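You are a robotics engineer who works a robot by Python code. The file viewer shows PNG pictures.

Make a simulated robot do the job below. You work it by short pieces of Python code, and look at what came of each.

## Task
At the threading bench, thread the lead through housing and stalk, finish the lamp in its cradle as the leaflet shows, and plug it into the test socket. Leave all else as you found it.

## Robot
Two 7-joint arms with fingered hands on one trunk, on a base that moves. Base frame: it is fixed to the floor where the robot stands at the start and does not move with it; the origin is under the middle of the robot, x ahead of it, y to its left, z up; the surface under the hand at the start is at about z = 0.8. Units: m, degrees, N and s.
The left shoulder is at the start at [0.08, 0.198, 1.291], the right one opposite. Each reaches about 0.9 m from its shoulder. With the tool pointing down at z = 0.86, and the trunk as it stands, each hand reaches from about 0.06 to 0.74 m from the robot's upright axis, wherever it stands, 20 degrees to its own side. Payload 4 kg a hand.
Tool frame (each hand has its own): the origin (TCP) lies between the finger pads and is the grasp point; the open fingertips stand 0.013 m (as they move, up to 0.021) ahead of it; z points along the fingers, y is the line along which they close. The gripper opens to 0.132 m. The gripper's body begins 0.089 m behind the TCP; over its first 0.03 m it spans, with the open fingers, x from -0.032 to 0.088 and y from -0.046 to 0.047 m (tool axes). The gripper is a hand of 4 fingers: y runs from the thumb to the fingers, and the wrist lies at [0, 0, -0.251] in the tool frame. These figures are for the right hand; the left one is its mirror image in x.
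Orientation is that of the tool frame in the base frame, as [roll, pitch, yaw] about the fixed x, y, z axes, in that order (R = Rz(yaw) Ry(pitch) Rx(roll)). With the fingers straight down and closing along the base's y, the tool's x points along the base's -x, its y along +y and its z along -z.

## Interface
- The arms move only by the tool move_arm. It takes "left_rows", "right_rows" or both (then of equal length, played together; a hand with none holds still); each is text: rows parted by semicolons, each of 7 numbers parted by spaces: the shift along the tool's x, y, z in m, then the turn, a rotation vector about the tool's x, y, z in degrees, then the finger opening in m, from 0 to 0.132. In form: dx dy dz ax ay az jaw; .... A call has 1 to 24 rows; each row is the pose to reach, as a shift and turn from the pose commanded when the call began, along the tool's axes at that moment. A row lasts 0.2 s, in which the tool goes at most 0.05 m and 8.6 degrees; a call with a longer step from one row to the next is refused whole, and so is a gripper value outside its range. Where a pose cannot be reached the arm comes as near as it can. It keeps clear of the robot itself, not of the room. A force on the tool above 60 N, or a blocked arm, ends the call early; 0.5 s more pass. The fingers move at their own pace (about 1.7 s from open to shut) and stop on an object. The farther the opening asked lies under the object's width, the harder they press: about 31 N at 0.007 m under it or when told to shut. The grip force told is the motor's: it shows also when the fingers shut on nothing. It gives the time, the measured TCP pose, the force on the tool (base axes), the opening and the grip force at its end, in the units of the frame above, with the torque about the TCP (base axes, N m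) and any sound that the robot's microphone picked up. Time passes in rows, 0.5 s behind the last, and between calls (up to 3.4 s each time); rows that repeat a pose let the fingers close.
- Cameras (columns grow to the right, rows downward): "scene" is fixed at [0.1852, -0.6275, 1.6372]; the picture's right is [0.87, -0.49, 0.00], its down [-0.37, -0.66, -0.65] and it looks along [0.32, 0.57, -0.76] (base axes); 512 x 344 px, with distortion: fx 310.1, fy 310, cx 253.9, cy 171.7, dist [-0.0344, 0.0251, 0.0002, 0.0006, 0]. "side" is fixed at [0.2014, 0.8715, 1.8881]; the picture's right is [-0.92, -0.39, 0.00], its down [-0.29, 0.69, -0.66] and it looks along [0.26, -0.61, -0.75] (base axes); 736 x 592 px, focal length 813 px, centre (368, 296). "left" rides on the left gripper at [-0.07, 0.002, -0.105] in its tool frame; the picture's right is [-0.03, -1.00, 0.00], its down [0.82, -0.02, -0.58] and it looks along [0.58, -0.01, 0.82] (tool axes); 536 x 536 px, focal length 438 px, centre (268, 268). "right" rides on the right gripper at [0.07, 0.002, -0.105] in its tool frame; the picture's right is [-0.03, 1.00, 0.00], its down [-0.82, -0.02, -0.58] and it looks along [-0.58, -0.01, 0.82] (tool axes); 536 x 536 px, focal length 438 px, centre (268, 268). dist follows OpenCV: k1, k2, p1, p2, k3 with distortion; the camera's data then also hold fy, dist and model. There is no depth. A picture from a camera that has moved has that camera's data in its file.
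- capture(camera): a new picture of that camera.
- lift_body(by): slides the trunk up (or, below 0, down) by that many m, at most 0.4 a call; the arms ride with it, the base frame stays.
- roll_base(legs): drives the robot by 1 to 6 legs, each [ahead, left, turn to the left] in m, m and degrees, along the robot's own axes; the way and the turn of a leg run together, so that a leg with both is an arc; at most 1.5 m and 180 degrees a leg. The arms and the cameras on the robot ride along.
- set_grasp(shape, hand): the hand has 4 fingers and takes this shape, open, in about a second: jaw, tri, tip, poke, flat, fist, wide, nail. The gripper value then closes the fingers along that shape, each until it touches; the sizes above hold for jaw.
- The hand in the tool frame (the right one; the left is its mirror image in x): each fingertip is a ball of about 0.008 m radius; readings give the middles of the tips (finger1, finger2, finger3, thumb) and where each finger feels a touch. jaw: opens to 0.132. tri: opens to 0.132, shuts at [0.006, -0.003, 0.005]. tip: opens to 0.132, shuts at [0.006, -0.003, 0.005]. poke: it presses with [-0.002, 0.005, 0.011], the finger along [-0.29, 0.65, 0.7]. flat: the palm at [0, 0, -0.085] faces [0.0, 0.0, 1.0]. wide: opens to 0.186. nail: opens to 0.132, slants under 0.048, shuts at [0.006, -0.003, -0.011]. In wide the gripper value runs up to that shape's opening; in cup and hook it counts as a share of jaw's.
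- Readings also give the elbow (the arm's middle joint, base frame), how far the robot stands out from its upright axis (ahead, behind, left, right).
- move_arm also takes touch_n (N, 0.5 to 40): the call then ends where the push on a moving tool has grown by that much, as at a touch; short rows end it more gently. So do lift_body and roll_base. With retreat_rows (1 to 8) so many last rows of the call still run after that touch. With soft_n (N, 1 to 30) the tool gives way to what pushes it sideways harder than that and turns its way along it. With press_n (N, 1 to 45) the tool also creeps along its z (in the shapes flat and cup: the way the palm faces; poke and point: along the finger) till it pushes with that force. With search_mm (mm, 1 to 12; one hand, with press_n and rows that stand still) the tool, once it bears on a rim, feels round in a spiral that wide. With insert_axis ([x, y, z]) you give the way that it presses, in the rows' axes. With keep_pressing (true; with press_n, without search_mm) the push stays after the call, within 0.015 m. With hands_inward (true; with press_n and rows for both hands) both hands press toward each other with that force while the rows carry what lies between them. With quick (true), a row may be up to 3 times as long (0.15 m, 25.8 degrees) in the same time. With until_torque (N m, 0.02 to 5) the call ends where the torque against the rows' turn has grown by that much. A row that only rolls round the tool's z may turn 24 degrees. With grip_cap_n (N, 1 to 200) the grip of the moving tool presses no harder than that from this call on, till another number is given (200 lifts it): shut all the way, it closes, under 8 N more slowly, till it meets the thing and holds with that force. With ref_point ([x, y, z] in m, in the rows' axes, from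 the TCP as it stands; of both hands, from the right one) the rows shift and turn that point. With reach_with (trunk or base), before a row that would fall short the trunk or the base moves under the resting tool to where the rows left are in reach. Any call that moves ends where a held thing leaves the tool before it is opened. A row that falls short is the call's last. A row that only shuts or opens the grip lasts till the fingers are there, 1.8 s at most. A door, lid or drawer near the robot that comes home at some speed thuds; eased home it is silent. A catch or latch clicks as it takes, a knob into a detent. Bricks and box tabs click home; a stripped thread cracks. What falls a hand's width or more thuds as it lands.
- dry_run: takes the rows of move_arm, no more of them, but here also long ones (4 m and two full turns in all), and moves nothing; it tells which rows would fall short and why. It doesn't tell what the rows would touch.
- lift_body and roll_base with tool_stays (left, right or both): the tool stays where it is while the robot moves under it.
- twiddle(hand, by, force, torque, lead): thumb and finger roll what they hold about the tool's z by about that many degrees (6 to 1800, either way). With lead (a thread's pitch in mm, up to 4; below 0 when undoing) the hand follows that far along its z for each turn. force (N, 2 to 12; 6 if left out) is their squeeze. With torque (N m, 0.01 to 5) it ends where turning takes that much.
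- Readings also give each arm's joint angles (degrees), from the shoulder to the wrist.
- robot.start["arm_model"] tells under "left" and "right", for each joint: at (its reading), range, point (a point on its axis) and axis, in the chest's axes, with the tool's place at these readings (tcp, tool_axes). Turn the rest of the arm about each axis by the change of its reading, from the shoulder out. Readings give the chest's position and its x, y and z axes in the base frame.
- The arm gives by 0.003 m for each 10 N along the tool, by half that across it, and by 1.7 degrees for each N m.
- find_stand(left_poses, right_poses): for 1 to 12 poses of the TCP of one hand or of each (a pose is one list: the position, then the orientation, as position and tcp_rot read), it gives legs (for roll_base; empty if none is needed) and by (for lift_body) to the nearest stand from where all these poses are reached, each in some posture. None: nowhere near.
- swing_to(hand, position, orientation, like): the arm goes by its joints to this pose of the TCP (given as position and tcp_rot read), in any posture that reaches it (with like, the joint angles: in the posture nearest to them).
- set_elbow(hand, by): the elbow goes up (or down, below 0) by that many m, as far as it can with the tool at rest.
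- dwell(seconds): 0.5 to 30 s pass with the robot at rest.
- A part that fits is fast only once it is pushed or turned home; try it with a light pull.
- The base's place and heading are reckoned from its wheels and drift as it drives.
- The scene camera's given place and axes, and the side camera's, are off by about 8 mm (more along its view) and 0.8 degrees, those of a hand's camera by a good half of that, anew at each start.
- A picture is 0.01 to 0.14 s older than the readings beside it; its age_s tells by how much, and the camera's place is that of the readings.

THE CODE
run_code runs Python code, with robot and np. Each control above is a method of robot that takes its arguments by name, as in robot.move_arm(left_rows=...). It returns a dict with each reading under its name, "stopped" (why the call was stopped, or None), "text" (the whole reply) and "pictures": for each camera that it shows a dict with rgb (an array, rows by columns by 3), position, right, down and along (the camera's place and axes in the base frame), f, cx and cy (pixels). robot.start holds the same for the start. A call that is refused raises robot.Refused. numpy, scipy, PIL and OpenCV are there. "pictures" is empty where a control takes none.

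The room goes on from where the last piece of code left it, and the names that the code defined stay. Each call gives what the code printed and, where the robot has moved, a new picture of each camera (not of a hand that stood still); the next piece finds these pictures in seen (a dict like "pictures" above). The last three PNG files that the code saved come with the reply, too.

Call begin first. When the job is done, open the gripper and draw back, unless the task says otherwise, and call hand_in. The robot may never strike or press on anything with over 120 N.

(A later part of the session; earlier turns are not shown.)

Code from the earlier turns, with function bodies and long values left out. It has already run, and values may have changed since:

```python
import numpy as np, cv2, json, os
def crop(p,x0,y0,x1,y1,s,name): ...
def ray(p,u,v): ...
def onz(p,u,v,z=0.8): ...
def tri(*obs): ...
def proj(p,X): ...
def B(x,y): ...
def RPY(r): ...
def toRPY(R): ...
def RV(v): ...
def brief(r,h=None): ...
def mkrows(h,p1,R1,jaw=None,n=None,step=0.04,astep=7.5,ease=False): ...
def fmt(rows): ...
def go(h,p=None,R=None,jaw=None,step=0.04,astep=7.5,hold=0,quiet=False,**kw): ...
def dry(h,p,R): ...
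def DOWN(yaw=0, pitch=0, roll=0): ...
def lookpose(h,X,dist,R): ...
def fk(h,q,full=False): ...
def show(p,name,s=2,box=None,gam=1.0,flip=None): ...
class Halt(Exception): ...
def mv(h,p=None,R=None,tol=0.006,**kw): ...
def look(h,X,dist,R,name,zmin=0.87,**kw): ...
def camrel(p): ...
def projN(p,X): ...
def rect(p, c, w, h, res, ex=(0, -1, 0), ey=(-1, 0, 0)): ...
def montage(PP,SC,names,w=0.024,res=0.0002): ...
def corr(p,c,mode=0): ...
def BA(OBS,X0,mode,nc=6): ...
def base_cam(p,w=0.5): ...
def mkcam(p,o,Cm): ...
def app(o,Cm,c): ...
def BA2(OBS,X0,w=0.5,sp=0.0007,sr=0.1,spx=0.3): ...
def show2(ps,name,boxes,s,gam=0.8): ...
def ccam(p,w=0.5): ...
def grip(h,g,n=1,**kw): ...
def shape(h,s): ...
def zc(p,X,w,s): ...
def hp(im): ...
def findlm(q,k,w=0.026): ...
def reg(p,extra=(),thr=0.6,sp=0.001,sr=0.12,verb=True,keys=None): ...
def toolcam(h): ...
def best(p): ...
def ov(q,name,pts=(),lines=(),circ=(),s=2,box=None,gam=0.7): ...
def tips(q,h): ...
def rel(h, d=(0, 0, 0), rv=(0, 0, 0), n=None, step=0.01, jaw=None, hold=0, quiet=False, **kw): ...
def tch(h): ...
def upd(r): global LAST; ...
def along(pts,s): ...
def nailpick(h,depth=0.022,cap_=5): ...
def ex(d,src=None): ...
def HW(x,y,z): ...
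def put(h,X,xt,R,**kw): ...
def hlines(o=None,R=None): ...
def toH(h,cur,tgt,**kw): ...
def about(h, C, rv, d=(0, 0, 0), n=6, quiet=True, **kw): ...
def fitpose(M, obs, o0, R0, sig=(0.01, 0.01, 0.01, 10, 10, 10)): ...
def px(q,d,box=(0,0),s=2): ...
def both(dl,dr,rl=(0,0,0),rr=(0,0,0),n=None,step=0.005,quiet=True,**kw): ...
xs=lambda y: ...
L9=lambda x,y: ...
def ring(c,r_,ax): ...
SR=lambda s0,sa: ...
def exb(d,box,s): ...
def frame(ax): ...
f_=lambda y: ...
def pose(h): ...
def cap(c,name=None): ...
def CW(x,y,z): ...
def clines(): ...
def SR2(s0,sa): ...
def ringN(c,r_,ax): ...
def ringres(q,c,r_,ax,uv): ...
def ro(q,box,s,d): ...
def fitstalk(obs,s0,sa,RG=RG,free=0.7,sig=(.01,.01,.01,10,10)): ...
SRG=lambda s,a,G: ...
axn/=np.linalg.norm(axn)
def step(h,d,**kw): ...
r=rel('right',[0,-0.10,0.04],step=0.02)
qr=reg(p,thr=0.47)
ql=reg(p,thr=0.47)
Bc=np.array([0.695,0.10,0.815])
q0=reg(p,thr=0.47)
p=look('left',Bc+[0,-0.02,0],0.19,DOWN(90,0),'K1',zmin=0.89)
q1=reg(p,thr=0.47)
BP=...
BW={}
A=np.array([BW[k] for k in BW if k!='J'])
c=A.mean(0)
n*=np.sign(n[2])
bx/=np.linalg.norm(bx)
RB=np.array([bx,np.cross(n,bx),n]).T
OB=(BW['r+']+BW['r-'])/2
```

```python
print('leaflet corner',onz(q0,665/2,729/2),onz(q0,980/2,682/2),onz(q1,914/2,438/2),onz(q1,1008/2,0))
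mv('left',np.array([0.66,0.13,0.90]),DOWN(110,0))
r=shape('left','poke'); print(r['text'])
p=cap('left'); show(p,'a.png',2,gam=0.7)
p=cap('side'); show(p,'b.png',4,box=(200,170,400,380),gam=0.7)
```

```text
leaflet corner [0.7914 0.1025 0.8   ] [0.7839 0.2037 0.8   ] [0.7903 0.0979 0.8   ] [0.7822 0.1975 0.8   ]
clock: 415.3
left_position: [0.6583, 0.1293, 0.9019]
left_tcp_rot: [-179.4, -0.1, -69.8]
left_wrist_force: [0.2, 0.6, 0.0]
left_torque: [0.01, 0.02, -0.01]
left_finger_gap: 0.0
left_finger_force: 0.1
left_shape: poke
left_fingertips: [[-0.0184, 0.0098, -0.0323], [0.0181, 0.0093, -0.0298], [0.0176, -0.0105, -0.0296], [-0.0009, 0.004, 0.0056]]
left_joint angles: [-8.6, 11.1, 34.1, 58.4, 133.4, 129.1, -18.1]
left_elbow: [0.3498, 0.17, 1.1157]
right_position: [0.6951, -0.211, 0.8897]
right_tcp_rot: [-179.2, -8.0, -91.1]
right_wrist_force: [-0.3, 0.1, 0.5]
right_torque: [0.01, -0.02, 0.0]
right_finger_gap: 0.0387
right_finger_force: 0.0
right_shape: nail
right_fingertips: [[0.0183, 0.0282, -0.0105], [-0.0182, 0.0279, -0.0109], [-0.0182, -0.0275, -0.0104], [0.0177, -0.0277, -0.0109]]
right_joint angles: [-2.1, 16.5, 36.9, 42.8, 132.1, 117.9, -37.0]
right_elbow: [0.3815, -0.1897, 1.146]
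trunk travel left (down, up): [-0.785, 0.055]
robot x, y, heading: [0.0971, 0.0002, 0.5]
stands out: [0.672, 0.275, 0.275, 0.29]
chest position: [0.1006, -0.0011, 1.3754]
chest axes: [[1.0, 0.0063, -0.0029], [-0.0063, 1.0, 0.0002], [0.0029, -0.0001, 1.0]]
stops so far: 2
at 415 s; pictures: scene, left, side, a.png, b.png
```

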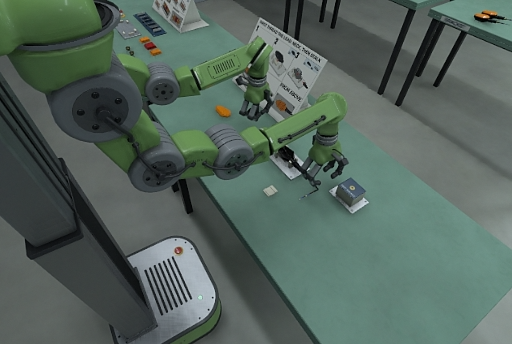

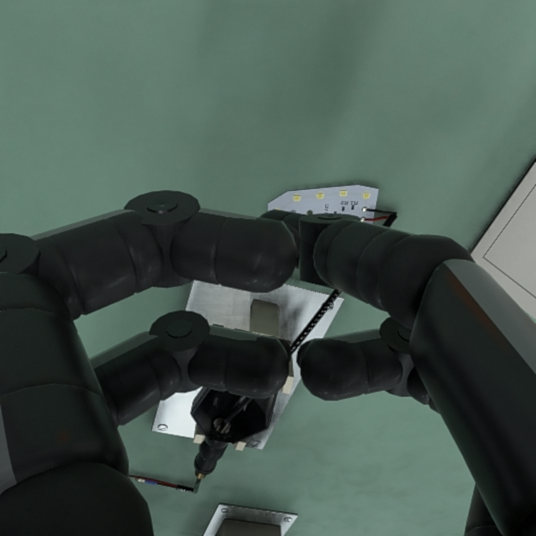

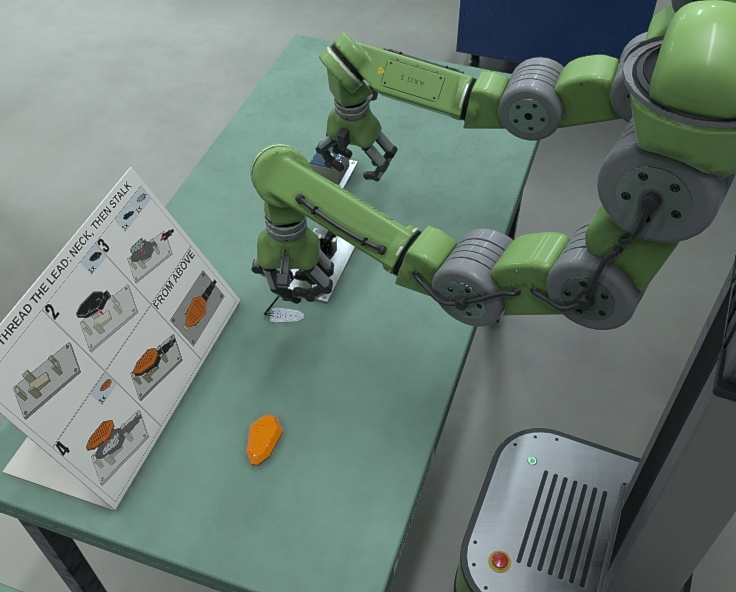

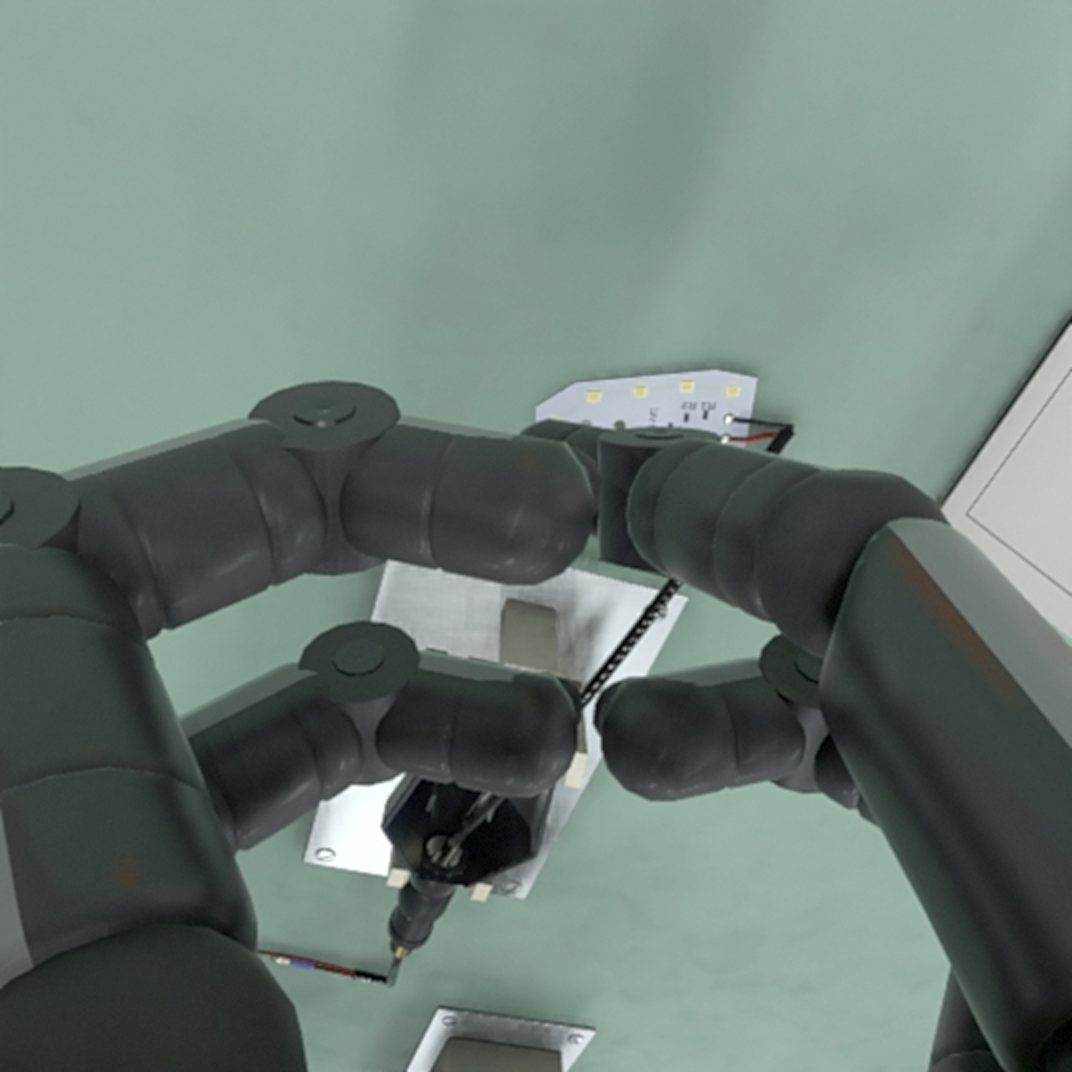

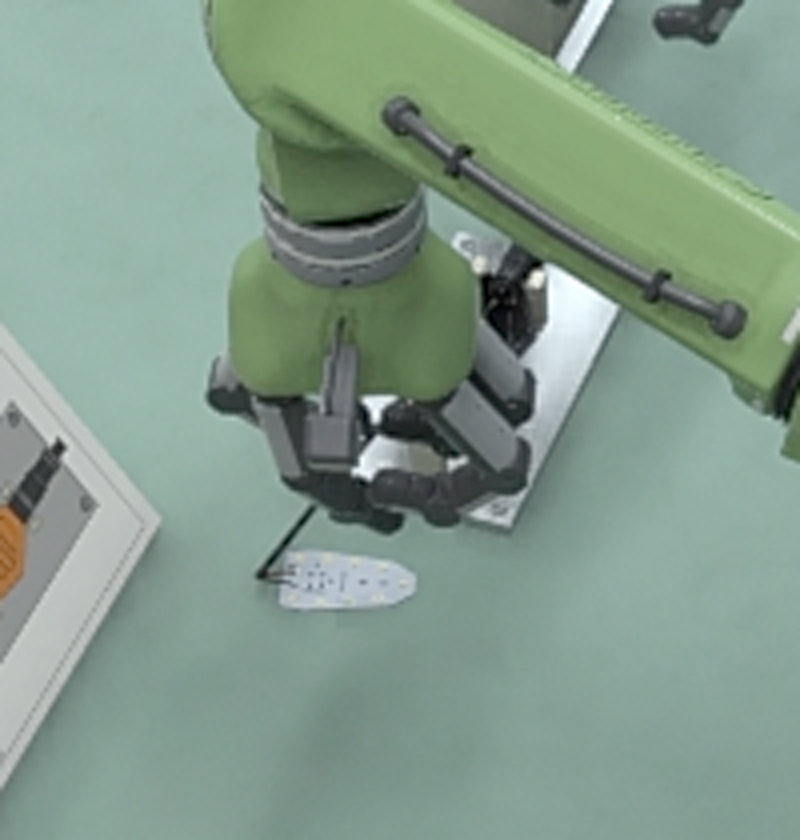

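```python
PK=np.array([-0.0009,0.004,0.0056])
Rp=DOWN(110,10)
D0=np.array([0.6823,0.0931,0.802])
put('left',D0+[0,0,0.0085+0.06],PK,Rp)
put('left',D0+[0,0,0.0085+0.010],PK,Rp,step=0.01,touch_n=3)
r=rel('left',[0,0,-0.014],step=0.001,touch_n=1.5); tch('left')
print('ball',pose('left')[0]+pose('left')[1]@PK)
J0=BW['J']; pts=[J0+0.055*np.array([np.cos(np.radians(a)),np.sin(np.radians(a)),0]) for a in np.linspace(201,151,11)]
pts+=[pts[-1]+(np.array([0.670,0.180,pts[-1][2]])-pts[-1])*i/9 for i in range(1,10)]
R0=pose('left')[1]
rows=[list(R0.T@(x-pts[0]))+[0,0,0,0.132] for x in pts[1:]]
r=upd(robot.move_arm(left_rows=fmt(rows),press_n=2.0,insert_axis=list(R0.T@np.array([0,0,-1.])))); brief(r,'left')
r=rel('left',[0,0,0.06],step=0.01)
r=shape('left','nail')
p=look('left',np.array([0.685,0.13,0.805]),0.19,DOWN(100,0),'K2',zmin=0.88); q1=reg(p,thr=0.47); show(q1,'a.png',2,gam=0.8)
```

```text
left p [0.6851, 0.0939, 0.8187] r [-179.8, -10.3, -70.0] F [0.0, -0.1, 2.1] T [0.03, -0.04, -0.02] gap 0.0 gf 0.1 j [-7.6, 20.5, 16.8, 52.1, 157.6, 101.5, -4.7]
  t 421.4 stopped stopped in row 11 (left hand): the force on the tool changed by as much as was asked; the commanded pose now lies on the row's line, as far along as the tool got {'left_touch': [None, None, None, [-0.0015, 0.0008, 0.0163]], "left joints allow a turn about the tool's z of": [170.0, -170.0], 'stops so far': 2, 'stopped in row 11 (left hand)': "the force on the tool changed by as much as was asked; the commanded pose now lies on the row's line, as far along as the tool got"}
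  tips [[-0.0177, 0.0113, -0.0327], [0.0173, 0.0109, -0.0338], [0.0177, -0.0106, -0.033], [-0.0003, 0.0012, 0.0053]] touch [None, None, None, [-0.0015, 0.0008, 0.0163]]
ball [0.6825 0.093  0.813 ]
left p [0.6719, 0.1806, 0.8166] r [-179.8, -10.3, -70.0] F [-0.3, 0.5, 0.5] T [0.02, 0.02, -0.01] gap 0.0 gf 0.0 j [2.6, 15.8, 19.6, 55.2, 156.5, 105.5, -16.5]
  t 425.8 stopped None {'left_touch': [None, None, None, [-0.0018, -0.0004, 0.016]], "left joints allow a turn about the tool's z of": [150.0, -190.0], 'stops so far': 2}
left p [0.6735, 0.1826, 0.8752] r [-179.7, -10.3, -70.0] F [-0.1, 0.8, -0.4] T [0.04, -0.01, -0.04] gap 0.0 gf 0.1 j [2.7, 12.3, 27.8, 60.2, 149.4, 119.2, -22.1]
  t 427.4 stopped None {"left joints allow a turn about the tool's z of": [150.0, -190.0], 'stops so far': 2}
K2 [0.674  0.1881 0.884 ] err 0.0010 [-1.6, 14.5, 30.5, 55.0, 136.6, 124.2, -32.6]
reg [('C', 0.71)] shift [-0.1 -0.1  0.2] rot [-0.02 -0.01  0.  ] res [-0.  0.]
at 429 s; pictures: scene, left, side, a.png
```

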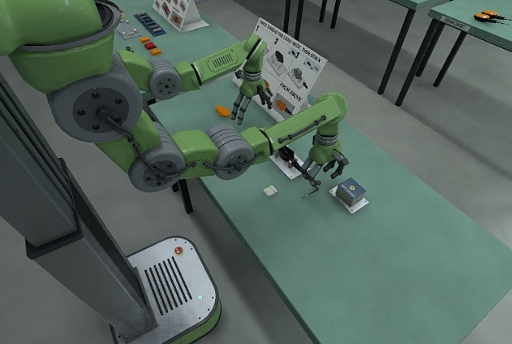

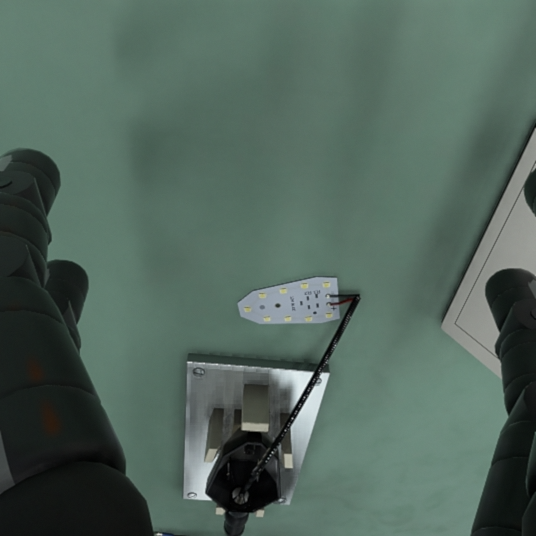

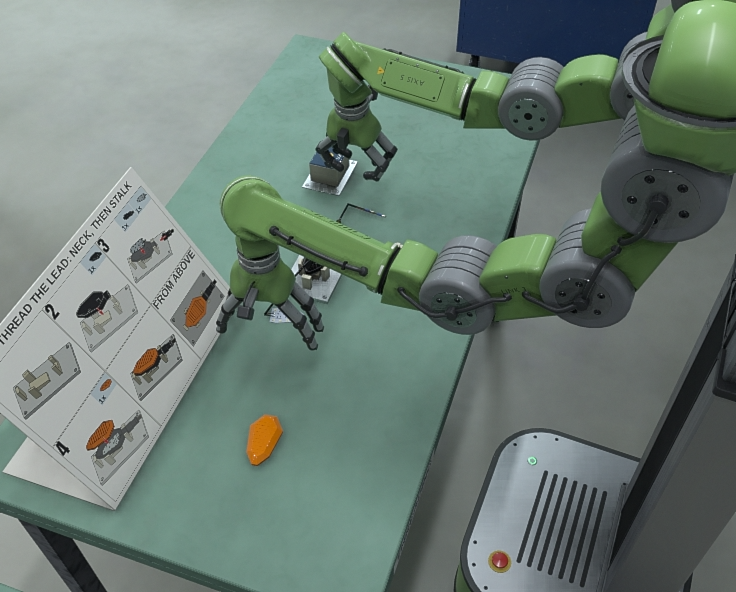

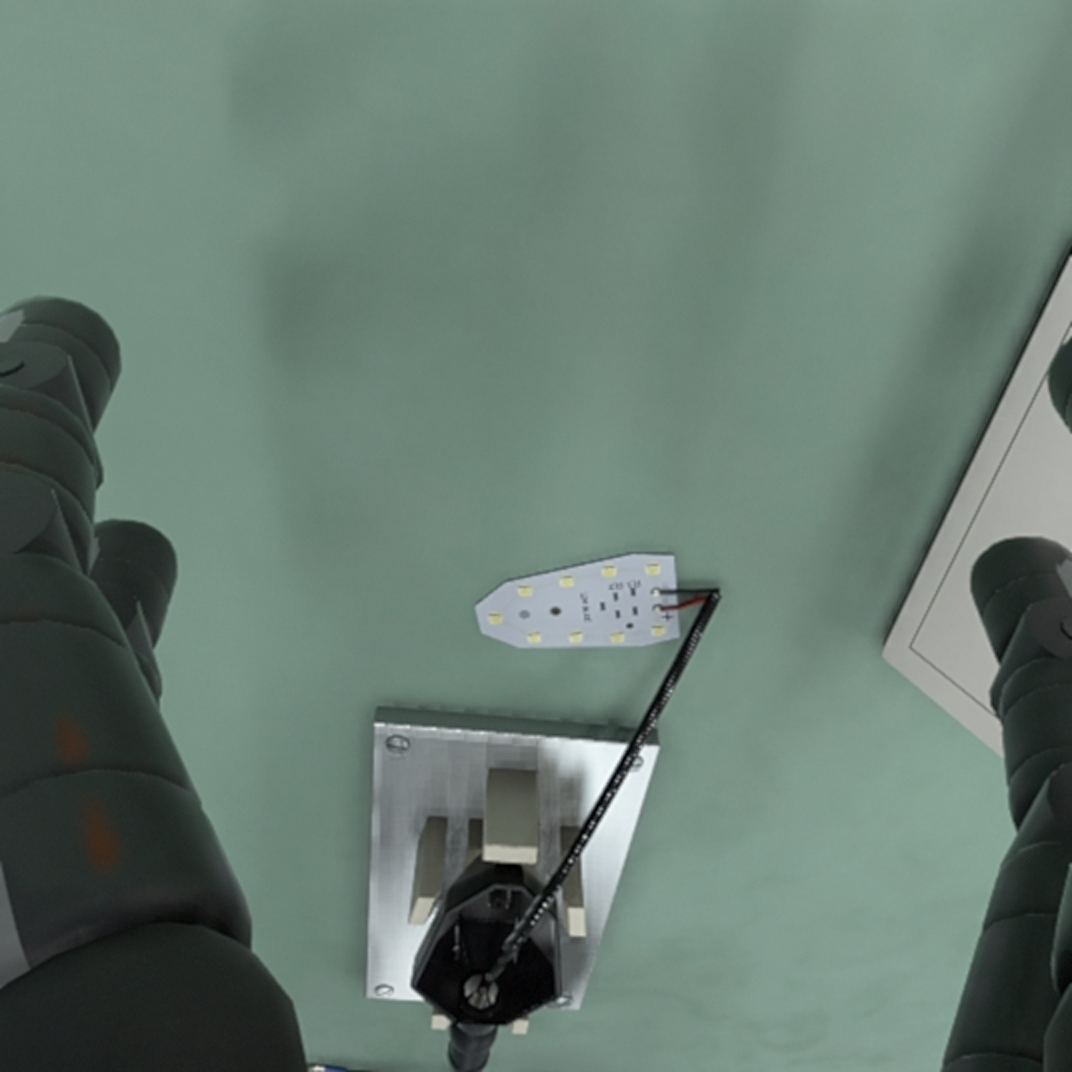

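```python
BM={k:np.array(v)/1000 for k,v in {'t+':(-56.5,5,0),'t-':(-56.5,-5,0),'m+':(-46.3,12.2,0),'m-':(-46.3,-12.2,0),'w+':(-10.7,16.5,0),'w-':(-10.7,-16.5,0),'r+':(0,14.6,0),'r-':(0,-14.6,0),'hole':(-33.9,0,0),'dot':(-42.9,0,0),'J':(12.2,0,-0.5),'l0':(-51.5,0,.5),'l1+':(-41.3,8.9,.5),'l1-':(-41.3,-8.9,.5),'l2+':(-29.3,10.5,.5),'l2-':(-29.3,-10.5,.5),'l3+':(-17.3,12.2,.5),'l3-':(-17.3,-12.2,.5),'l4+':(-5.3,11.3,.5),'l4-':(-5.3,-11.3,.5)}.items()}
OB,RB=fitpose(BM,px(q1,{'l0':(495,618),'l1+':(525,591),'l1-':(534,637),'l2+':(566,581),'l2-':(575,637),'l3+':(609,571),'l3-':(617,637),'l4+':(653,569),'l4-':(657,630),'hole':(555,611)}),OB-[0,0,0.001],RB,sig=(.01,.01,.0007,1,1,20))
BWf=lambda x,y,z=0: OB+RB@np.array([x,y,z])/1000
J0=OB+RB@BM['J']; print(J0)
r=rel('left',[0,0,0.01],quiet=True); r=shape('left','poke')
yb=toRPY(RB)[2]
Rp=DOWN(yb+90,5); NT=np.array([-0.0015,0.0005,0.0163])
S0=BWf(-41,-13-12); S0[2]=0.8
put('left',S0+[0,0,0.06],NT,Rp)
put('left',S0+[0,0,0.012],NT,Rp,step=0.01,touch_n=3)
r=rel('left',[0,0,-0.016],step=0.001,touch_n=1.5); tch('left')
print('nail',pose('left')[0]+pose('left')[1]@NT)
R0=pose('left')[1]
r=about('left',np.r_[J0[:2],0.8],[0,0,-52],n=20,press_n=1.5,insert_axis=list(R0.T@np.array([0,0,-1.])),quiet=False)
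R0=pose('left')[1]
r=rel('left',R0[:,0]*0.004+[0,0,0.002],quiet=True)
r=rel('left',[0,0,0.06],step=0.01)
r=shape('left','nail')
p=look('left',np.array([0.70,0.11,0.805]),0.19,DOWN(120,0),'K3',zmin=0.88); q1=reg(p,thr=0.47); show(q1,'a.png',2,gam=0.8)
```

```text
fit [0.722  0.1086 0.8035] [-0.45 -0.95 19.66] res [-0.4 -0.  -0.2 -0.5  0.   0.2  0.1 -0.1  0.3  0.1 -0.2  0.1  0.1  0.2 -0.3 -0.   0.6  0.4 -0.  -0.3]
[0.7335 0.1127 0.8032]
left p [0.6926, 0.0669, 0.8163] r [-179.4, -5.2, -70.6] F [1.1, -0.9, 0.9] T [-0.04, -0.05, -0.01] gap 0.0 gf 0.1 j [-12.6, 27.6, 12.4, 46.7, 153.1, 100.6, 0.2]
  t 438.7 stopped stopped in row 15 (left hand): the force on the tool changed by as much as was asked; the commanded pose now lies on the row's line, as far along as the tool got {'left_touch': [None, None, None, [-0.0017, 0.0008, 0.0157]], "left joints allow a turn about the tool's z of": [170.0, -170.0], 'stops so far': 2, 'stopped in row 15 (left hand)': "the force on the tool changed by as much as was asked; the commanded pose now lies on the row's line, as far along as the tool got"}
  tips [[-0.0177, 0.0116, -0.033], [0.0177, 0.0109, -0.0331], [0.0172, -0.0107, -0.0337], [0.0006, 0.0017, 0.0055]] touch [None, None, None, [-0.0017, 0.0008, 0.0157]]
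nail [0.6934 0.0674 0.7999]
left p [0.6705, 0.1179, 0.8166] r [-179.9, -5.7, -122.2] F [-0.8, -0.8, 1.2] T [-0.05, 0.03, 0.02] gap 0.0 gf 0.0 j [-7.1, 23.4, 18.6, 45.0, 150.6, 108.2, -60.4]
  t 443.0 stopped None {'left_touch': [None, None, None, [-0.001, 0.0001, 0.0159]], "left joints allow a turn about the tool's z of": [110.0, -230.0], 'stops so far': 2}
left p [0.6673, 0.1132, 0.8782] r [-179.7, -5.6, -122.3] F [0.7, 0.8, -0.8] T [0.01, 0.01, -0.03] gap 0.0 gf 0.0 j [-7.5, 17.2, 29.4, 50.8, 142.4, 123.2, -67.4]
  t 445.4 stopped None {"left joints allow a turn about the tool's z of": [110.0, -240.0], 'stops so far': 2}
K3 [0.6699 0.1605 0.8836] err 0.0013 [-4.8, 15.6, 26.5, 59.0, 135.3, 126.0, -10.1]
reg [('A', 0.48)] shift [ 0.2  0.6 -0.5] rot [0.04 0.03 0.01] res [ 0.  -0.1]
at 449 s; pictures: scene, left, side, a.png
```

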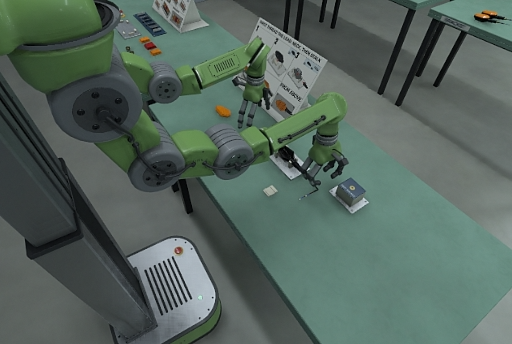

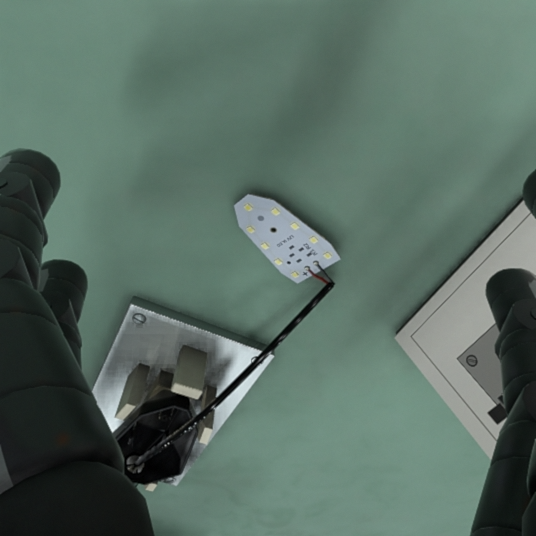

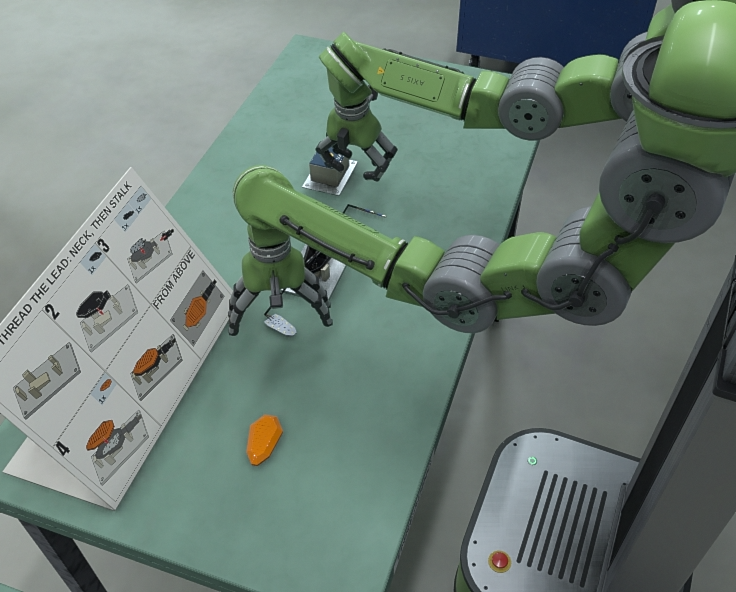

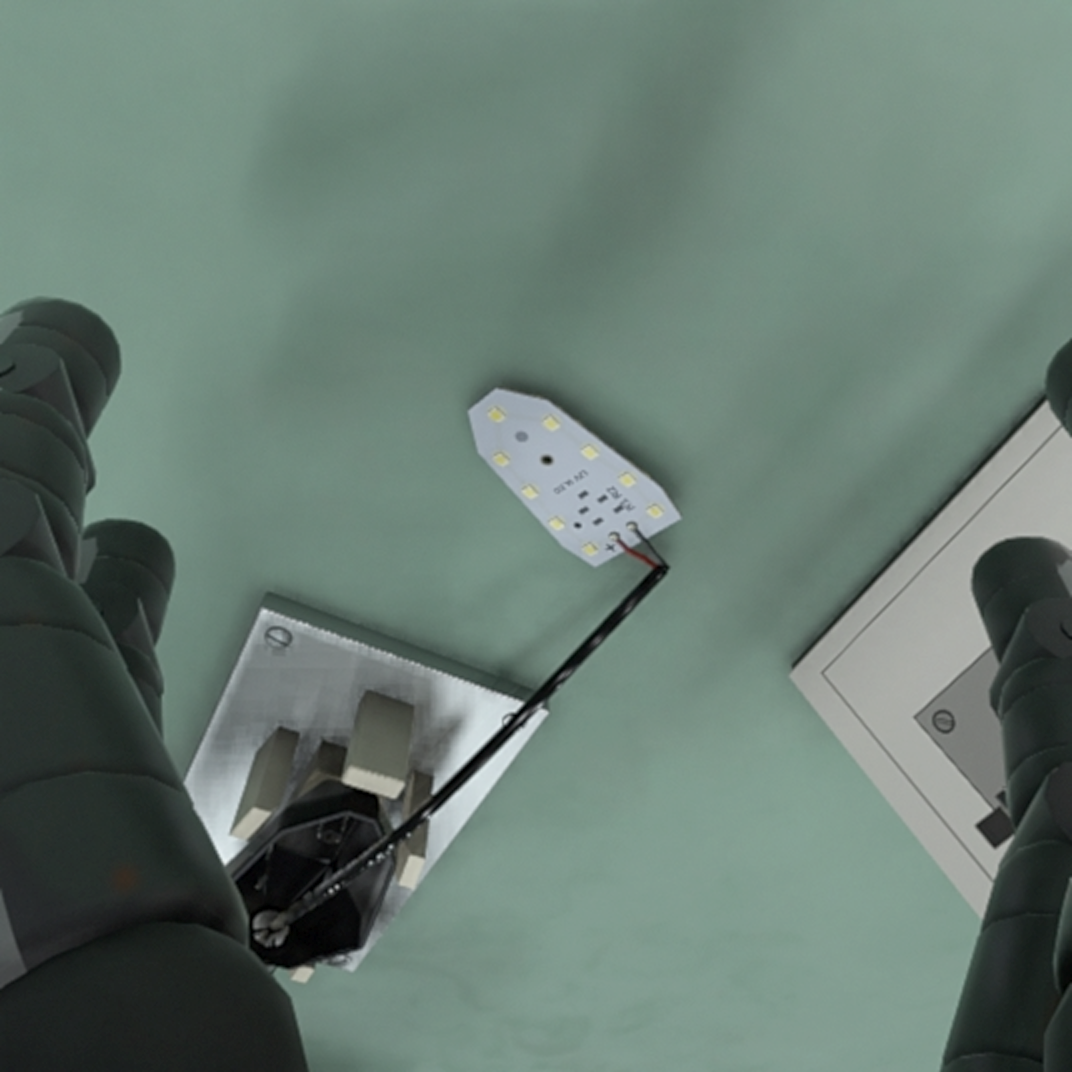

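```python
OB,RB=fitpose(BM,px(q1,{'l0':(496,415),'l1+':(551,423),'l1-':(501,459),'l2+':(590,452),'l2-':(529,491),'l3+':(627,480),'l3-':(557,523),'l4+':(654,511),'l4-':(590,549),'hole':(547,460)}),OB,RV([0,0,-40])@RB,sig=(.01,.01,.0007,1,1,20))
yb=toRPY(RB)[2]; Rg=DOWN(yb+180,0)
T0=BWf(-25,0); T0[2]=0.8
mv('left',T0+[0,0,0.05],Rg,jaw=0.043)
mv('left',T0+[0,0,0.012],Rg,step=0.01,touch_n=3)
r=grip('left',0.043,n=2); brief(r,'left'); tch('left')
p=cap('left','K4'); q=ccam(p); 
def blines(o=None,R=None):
    o=OB if o is None else o; R=RB if R is None else R
    return [[o+R@BM[k] for k in['r+','w+','m+','t+','t-','m-','w-','r-','r+']]]
ov(q,'a.png',lines=blines(),pts=[np.r_[x[:2],0.803] for x in tips(q,'left')],s=2)
```

```text
fit [0.7207 0.1155 0.8032] [  7.07  -1.19 -15.21] res [ 0.7 -0.2  0.8 -0.5  0.1  0.9  0.1 -0.9  0.1  1.4 -0.2 -1.3 -0.7  1.2 -0.1 -1.2 -1.   0.9 -0.1 -0.1]
left p [0.6936, 0.1224, 0.8126] r [179.9, 0.0, -15.4] F [-0.2, -0.5, -0.6] T [-0.02, 0.02, 0.01] gap 0.0416 gf 0.0 j [-8.6, 31.1, 7.1, 48.1, 147.5, 103.9, 50.3]
  t 453.1 stopped None {'left_mean force': [0.12, 0.04, -0.51], 'right_mean force': [0.07, 0.02, 0.06], "left joints allow a turn about the tool's z of": [220.0, -120.0], 'stops so far': 2}
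  tips [[-0.018, 0.0284, -0.0113], [0.0185, 0.0283, -0.0114], [0.0181, -0.03, -0.01], [-0.0182, -0.0289, -0.0109]] touch None
at 453 s; pictures: scene, left, side, a.png
```

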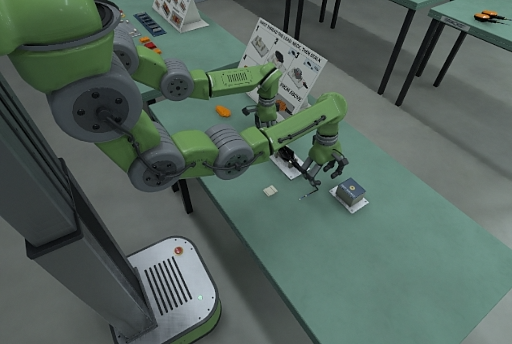

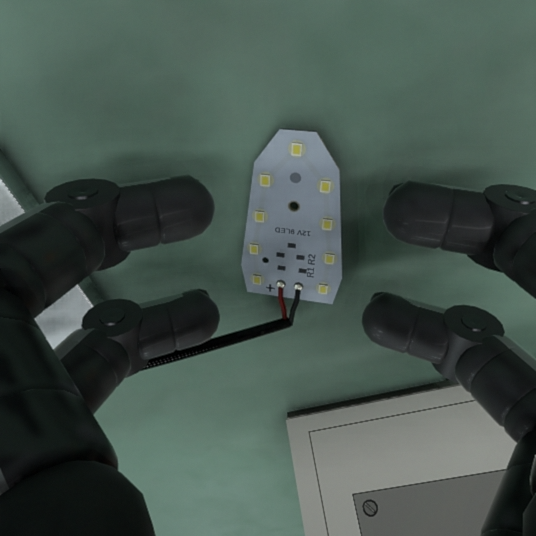

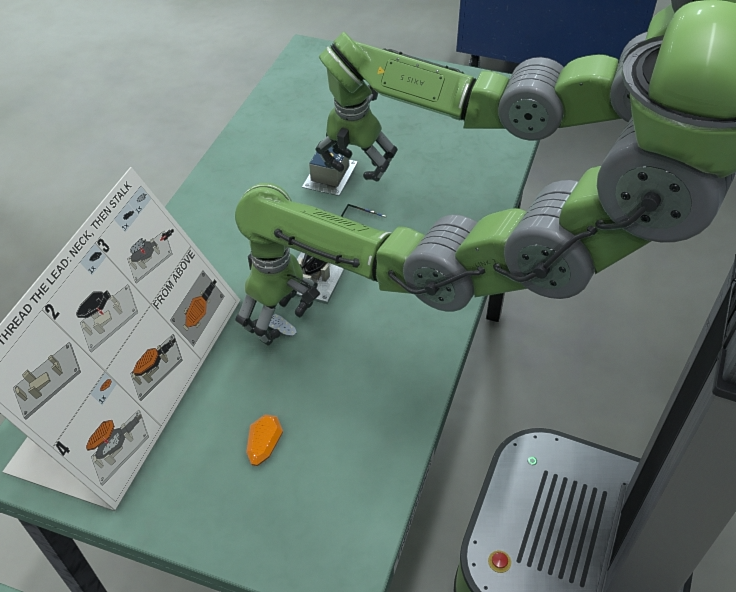

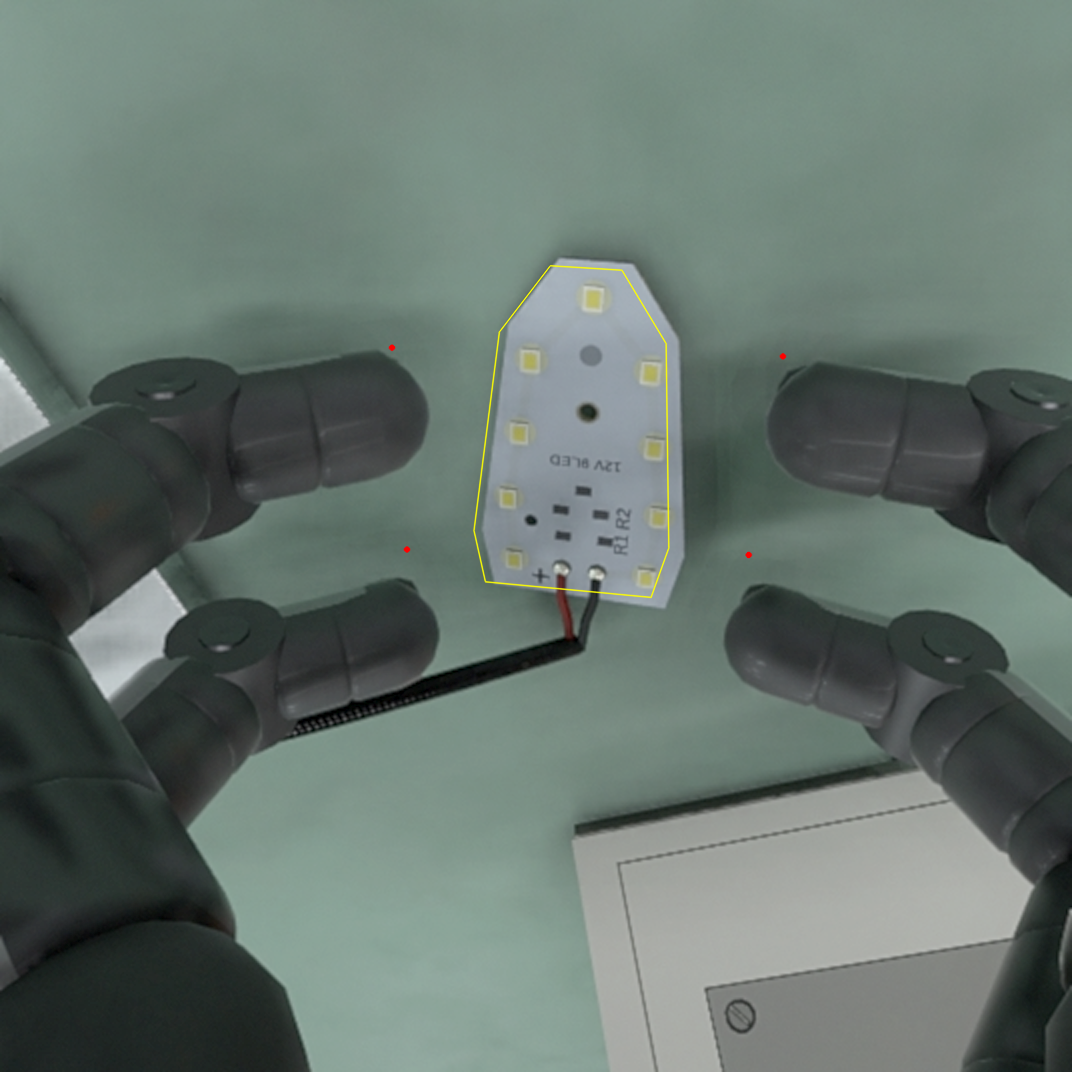

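```python
ob=px(q1,{'l0':(496,415),'l1+':(551,423),'l1-':(501,459),'l2+':(590,452),'l2-':(529,491),'l3+':(627,480),'l3-':(557,523),'l4+':(654,511),'l4-':(590,549),'hole':(547,460)})
ob+=px(q,{'l0':(593,298),'l1+':(650,373),'l1-':(530,360),'l2+':(654,448),'l2-':(519,433),'l3+':(658,517),'l3-':(508,497),'l4+':(646,577),'l4-':(514,559),'hole':(588,412)})
OB,RB=fitpose(BM,ob,OB,RB,sig=(.01,.01,.01,20,20,20))
t,R=best(q)
for k in BM: 
    if k[0]!='l': print(k,OB+RB@BM[k],(R.T@(OB+RB@BM[k]-t)*1000).round(1))
```

```text
fit [0.7194 0.1175 0.806 ] [ 12.99  -1.27 -14.56] res [-0.6 -1.3 -0.3 -0.8 -0.6 -0.8 -0.5 -0.8 -0.1 -0.4 -0.2 -0.9 -0.5 -0.7  0.4 -0.7 -0.5 -0.8 -0.7 -1.  -0.2  0.4  0.2  0.6 -0.4  0.8  0.   0.8 -0.3  0.3 -0.
  0.6  0.   0.7 -0.1  0.7 -0.3  0.1 -0.4  0.4]
t+ [0.6659 0.1364 0.8059] [-32.1  -5.1   6.5]
t- [0.6635 0.127  0.8037] [-31.9   4.6   8.8]
m+ [0.6775 0.1407 0.8078] [-22.  -12.3   4.7]
m- [0.6716 0.1176 0.8023] [-21.6  11.5  10.2]
w+ [0.713  0.1358 0.8095] [ 13.5 -17.    3. ]
w- [0.7051 0.1046 0.8021] [14.1 15.2 10.4]
r+ [0.7229 0.1313 0.8093] [ 24.2 -15.3   3.2]
r- [0.7159 0.1037 0.8028] [24.8 13.2  9.8]
hole [0.6866 0.126  0.8053] [-9.4 -0.6  7.2]
dot [0.6779 0.1283 0.8051] [-18.4  -0.4   7.4]
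J [0.7312 0.1146 0.8058] [36.7 -1.3  6.7]
at 453 s; pictures: none, as the robot has not moved
```

```python
yb=toRPY(RB)[2]; bxh=np.array([np.cos(np.radians(yb)),np.sin(np.radians(yb)),0])
Rg=RV(bxh*7)@DOWN(yb+180,0)
T0=BWf(-25.5,0); T0[2]=0.809
mv('left',T0,Rg,step=0.005,touch_n=3,jaw=0.041)
r=rel('left',[0,0,-0.014],step=0.001,touch_n=2.0); tch('left')
r=grip('left',0.036,n=4,press_n=3,grip_cap_n=4)
r=grip('left',0.036,n=3,press_n=3); brief(r,'left'); tch('left')
p=cap('left','K5'); show(p,'a.png',2,gam=0.7)
r=grip('left',0.0,n=6,press_n=3,grip_cap_n=4); brief(r,'left'); tch('left')
p=cap('left','K6'); show(p,'b.png',2,gam=0.7)
```

```text
left p [0.6963, 0.1233, 0.8] r [-173.0, 0.1, -14.8] F [0.9, -0.3, 0.7] T [-0.01, 0.0, -0.02] gap 0.041 gf 0.0 j [-11.9, 32.4, 5.2, 46.0, 142.1, 100.0, 56.8]
  t 456.4 stopped stopped in row 10 (left hand): the force on the tool changed by as much as was asked; the commanded pose now lies on the row's line, as far along as the tool got {'left_touch': [None, [0.0182, 0.0298, -0.0028], None, None], "left joints allow a turn about the tool's z of": [230.0, -110.0], 'stops so far': 2, 'stopped in row 10 (left hand)': "the force on the tool changed by as much as was asked; the commanded pose now lies on the row's line, as far along as the tool got"}
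  tips [[-0.0184, 0.0276, -0.0113], [0.018, 0.0278, -0.0107], [0.0177, -0.0284, -0.0099], [-0.0178, -0.0271, -0.011]] touch [None, [0.0182, 0.0298, -0.0028], None, None]
left p [0.6969, 0.1253, 0.7996] r [-173.1, 0.0, -14.8] F [-0.2, 1.7, 3.9] T [-0.07, 0.04, -0.05] gap 0.036 gf 0.1 j [-11.7, 32.5, 5.1, 45.8, 142.3, 99.7, 56.7]
  t 458.7 stopped None {'left_mean force': [-1.02, 2.9, 4.59], 'left_touch': [[-0.0182, 0.0276, -0.0033], [0.0183, 0.0269, -0.0029], None, None], 'right_mean force': [-0.09, -0.06, -0.3], "left joints allow a turn about the tool's z of": [230.0, -110.0], 'stops so far': 2}
  tips [[-0.0176, 0.0278, -0.0109], [0.019, 0.0262, -0.0113], [0.019, -0.0251, -0.0107], [-0.018, -0.0263, -0.0095]] touch [[-0.0182, 0.0276, -0.0033], [0.0183, 0.0269, -0.0029], None, None]
left p [0.6954, 0.1235, 0.799] r [-173.0, 0.0, -14.8] F [0.2, -1.1, 2.5] T [-0.06, -0.01, 0.0] gap 0.0234 gf 4.1 j [-11.9, 32.2, 5.1, 46.1, 142.2, 99.7, 56.9]
  t 461.7 stopped None {'left_mean force': [-0.62, -0.81, 2.83], 'left_touch': [[-0.0139, 0.0138, -0.0027], [0.0147, 0.0192, -0.0049], [0.0136, -0.0162, -0.0027], [-0.0129, -0.013, -0.0034]], 'right_mean force': [0.05, 0.14, 0.14], "left joints allow a turn about the tool's z of": [230.0, -110.0], 'stops so far': 2}
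  tips [[-0.0175, 0.0194, -0.0113], [0.0177, 0.0219, -0.0108], [0.0176, -0.021, -0.0105], [-0.0179, -0.0178, -0.0111]] touch [[-0.0139, 0.0138, -0.0027], [0.0147, 0.0192, -0.0049], [0.0136, -0.0162, -0.0027], [-0.0129, -0.013, -0.0034]]
at 462 s; pictures: scene, left, side, a.png, b.png
```

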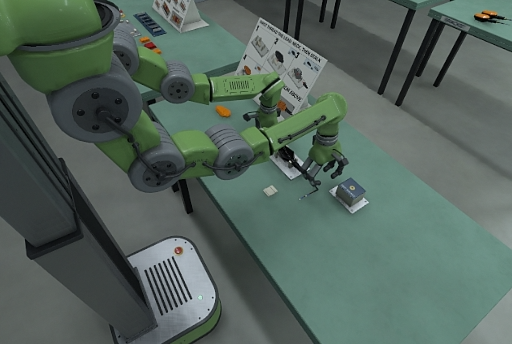

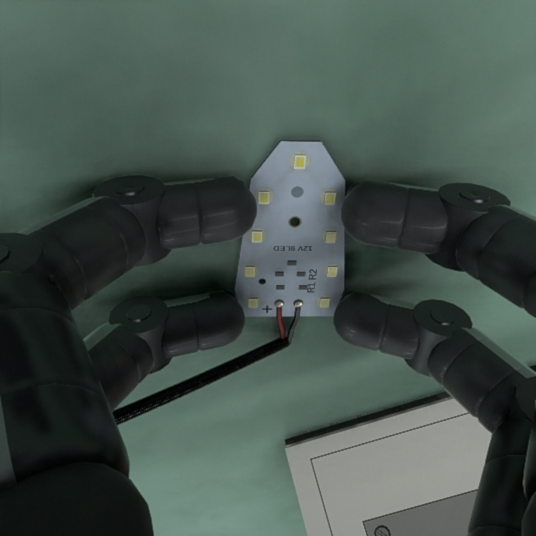

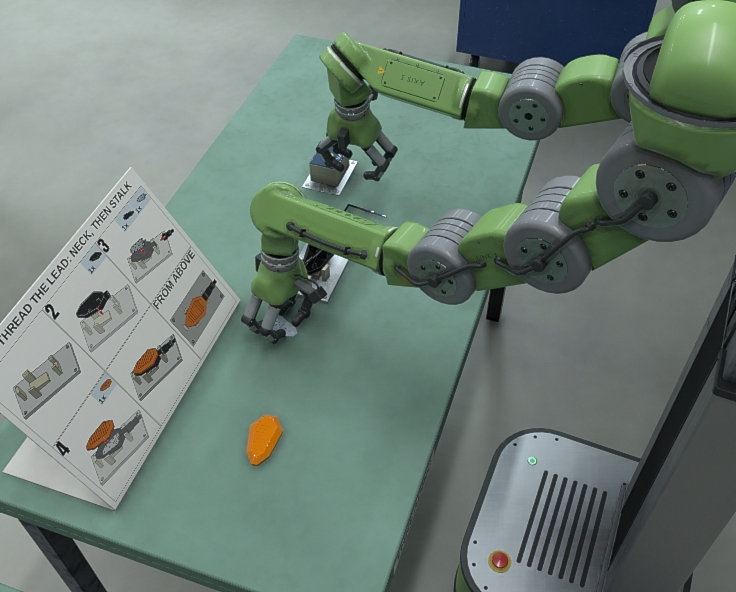

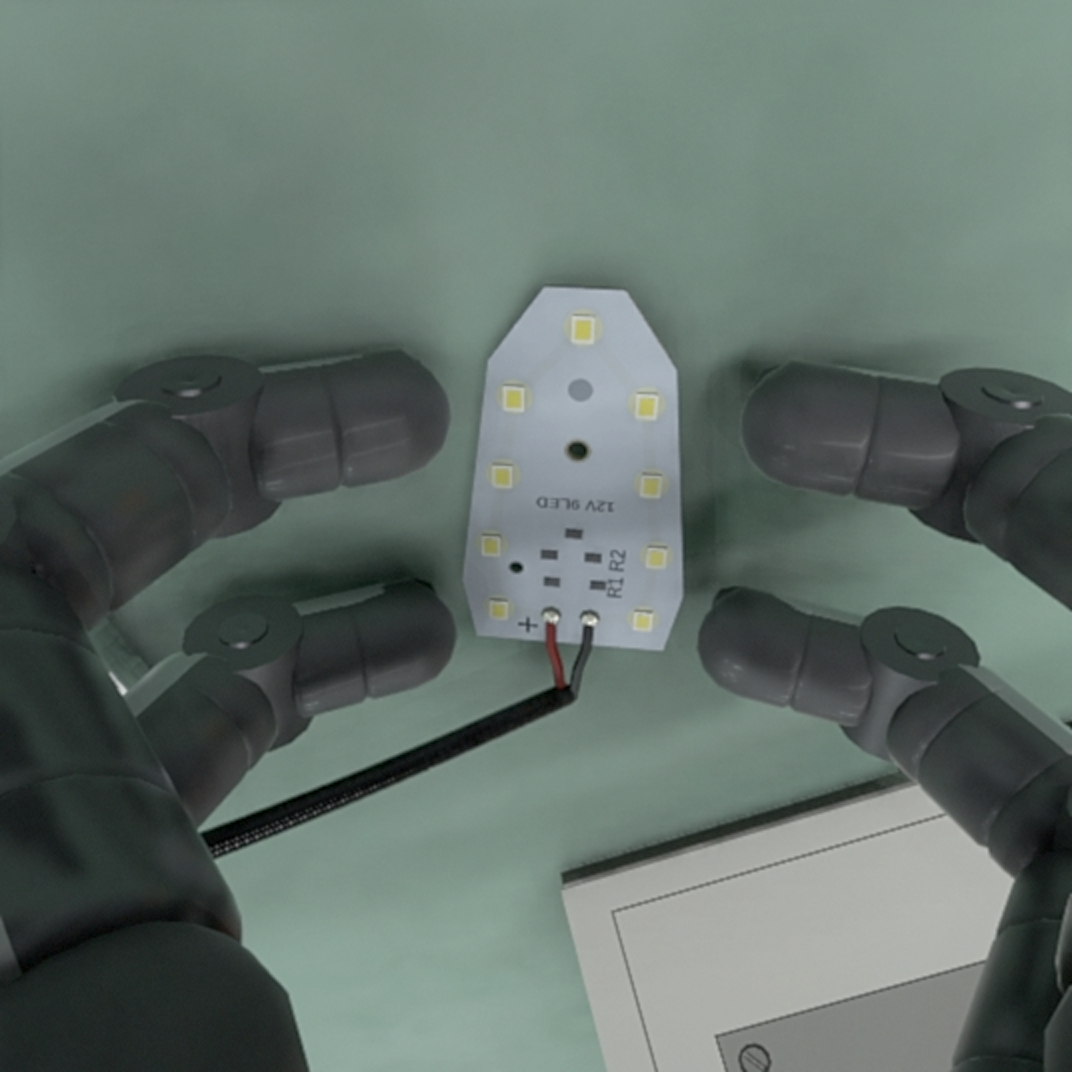

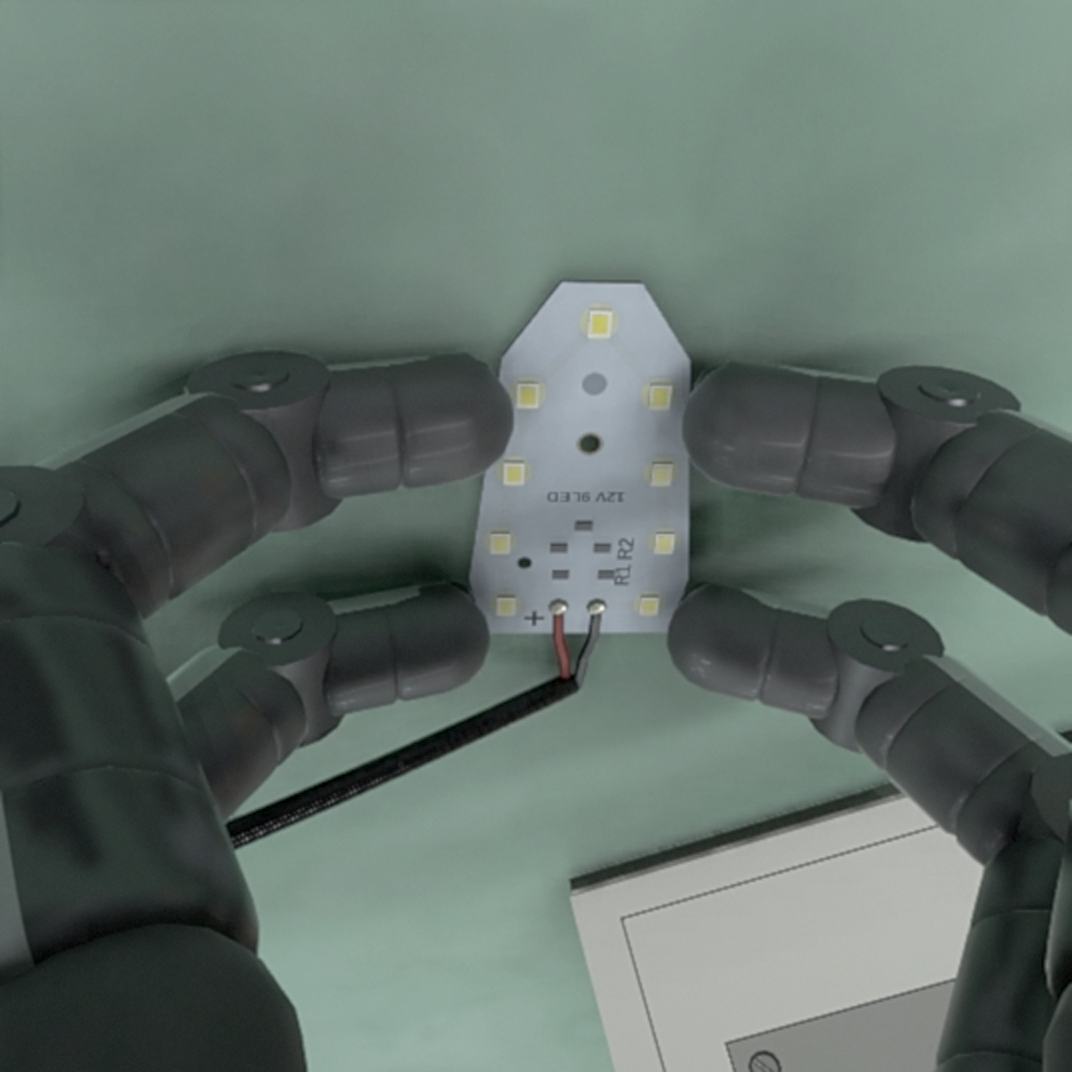

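```python
r=rel('left',[0,0,0.008],step=0.002,quiet=True)
r=rel('left',[-0.005,-0.002,0.014],rv=-bxh*7,step=0.003); tch('left')
p=cap('left','K7'); q=ccam(p); show(p,'a.png',3,box=(170,100,420,380),gam=0.7)
def findleds(q,o,R,w=7):
    im=q['rgb'].astype(float); Y=(im[...,0]+im[...,1])/2-im[...,2]; out=[]
    for k in BM:
        if k[0]!='l': continue
        u,v=proj(q,o+R@BM[k])
        for it in range(3):
            i0,j0=int(round(v-0.5)),int(round(u-0.5))
            if not(w<i0<536-w-1 and w<j0<536-w-1): break
            W=np.clip(Y[i0-w:i0+w+1,j0-w:j0+w+1]-12,0,None)
            if W.sum()<40: break
            g=np.arange(-w,w+1); v=i0+0.5+(W.sum(1)@g)/W.sum(); u=j0+0.5+(W.sum(0)@g)/W.sum()
        else: out.append((q,k,np.array([u,v])))
    return out
tc=toolcam('left'); tc['rgb']=p['rgb']
oT=np.array([0.0245,0,-0.004]); RT=np.diag([1.,-1,-1])
ob=findleds(tc,oT,RT,w=10); print([(k,uv.round(1)) for _,k,uv in ob])
oT,RT=fitpose(BM,ob,oT,RT,sig=(.005,.005,.001,3,3,5)); print(oT*1000)
```

```text
left p [0.6902, 0.1217, 0.8208] r [-179.7, 0.1, -14.8] F [-0.6, -0.3, -0.3] T [-0.02, -0.01, -0.02] gap 0.0234 gf 4.5 j [-8.9, 29.1, 9.0, 50.2, 145.6, 107.0, 49.7]
  t 464.1 stopped None {'left_touch': [[-0.0139, 0.0136, -0.0031], [0.0143, 0.0173, -0.0038], [0.0144, -0.0158, -0.0026], [-0.013, -0.0132, -0.0041]], "left joints allow a turn about the tool's z of": [220.0, -120.0], 'stops so far': 2}
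  tips [[-0.0175, 0.0194, -0.0113], [0.0177, 0.0219, -0.0108], [0.0176, -0.021, -0.0105], [-0.0179, -0.0178, -0.0111]] touch [[-0.0139, 0.0136, -0.0031], [0.0143, 0.0173, -0.0038], [0.0144, -0.0158, -0.0026], [-0.013, -0.0132, -0.0041]]
[('l0', array([299.8, 162.2])), ('l1+', array([329.7, 198.7])), ('l1-', array([264. , 197.8])), ('l2+', array([330.5, 237.7])), ('l2-', array([256.9, 236.7])), ('l3+', array([331.9, 272.2])), ('l3-', array([249.9, 271.5])), ('l4+', array([324.2, 303.3])), ('l4-', array([252.7, 302.7]))]
fit [ 0.0237 -0.     -0.0042] [178.32   0.79   0.43] res [ 0.  -0.3  0.1  0.3 -0.2  0.1  0.  -0.  -0.1 -0.1 -0.3 -0.   0.4 -0.1  0.1 -0.  -0.   0.1]
[23.7065 -0.0449 -4.1856]
at 464 s; pictures: scene, left, side, a.png
```

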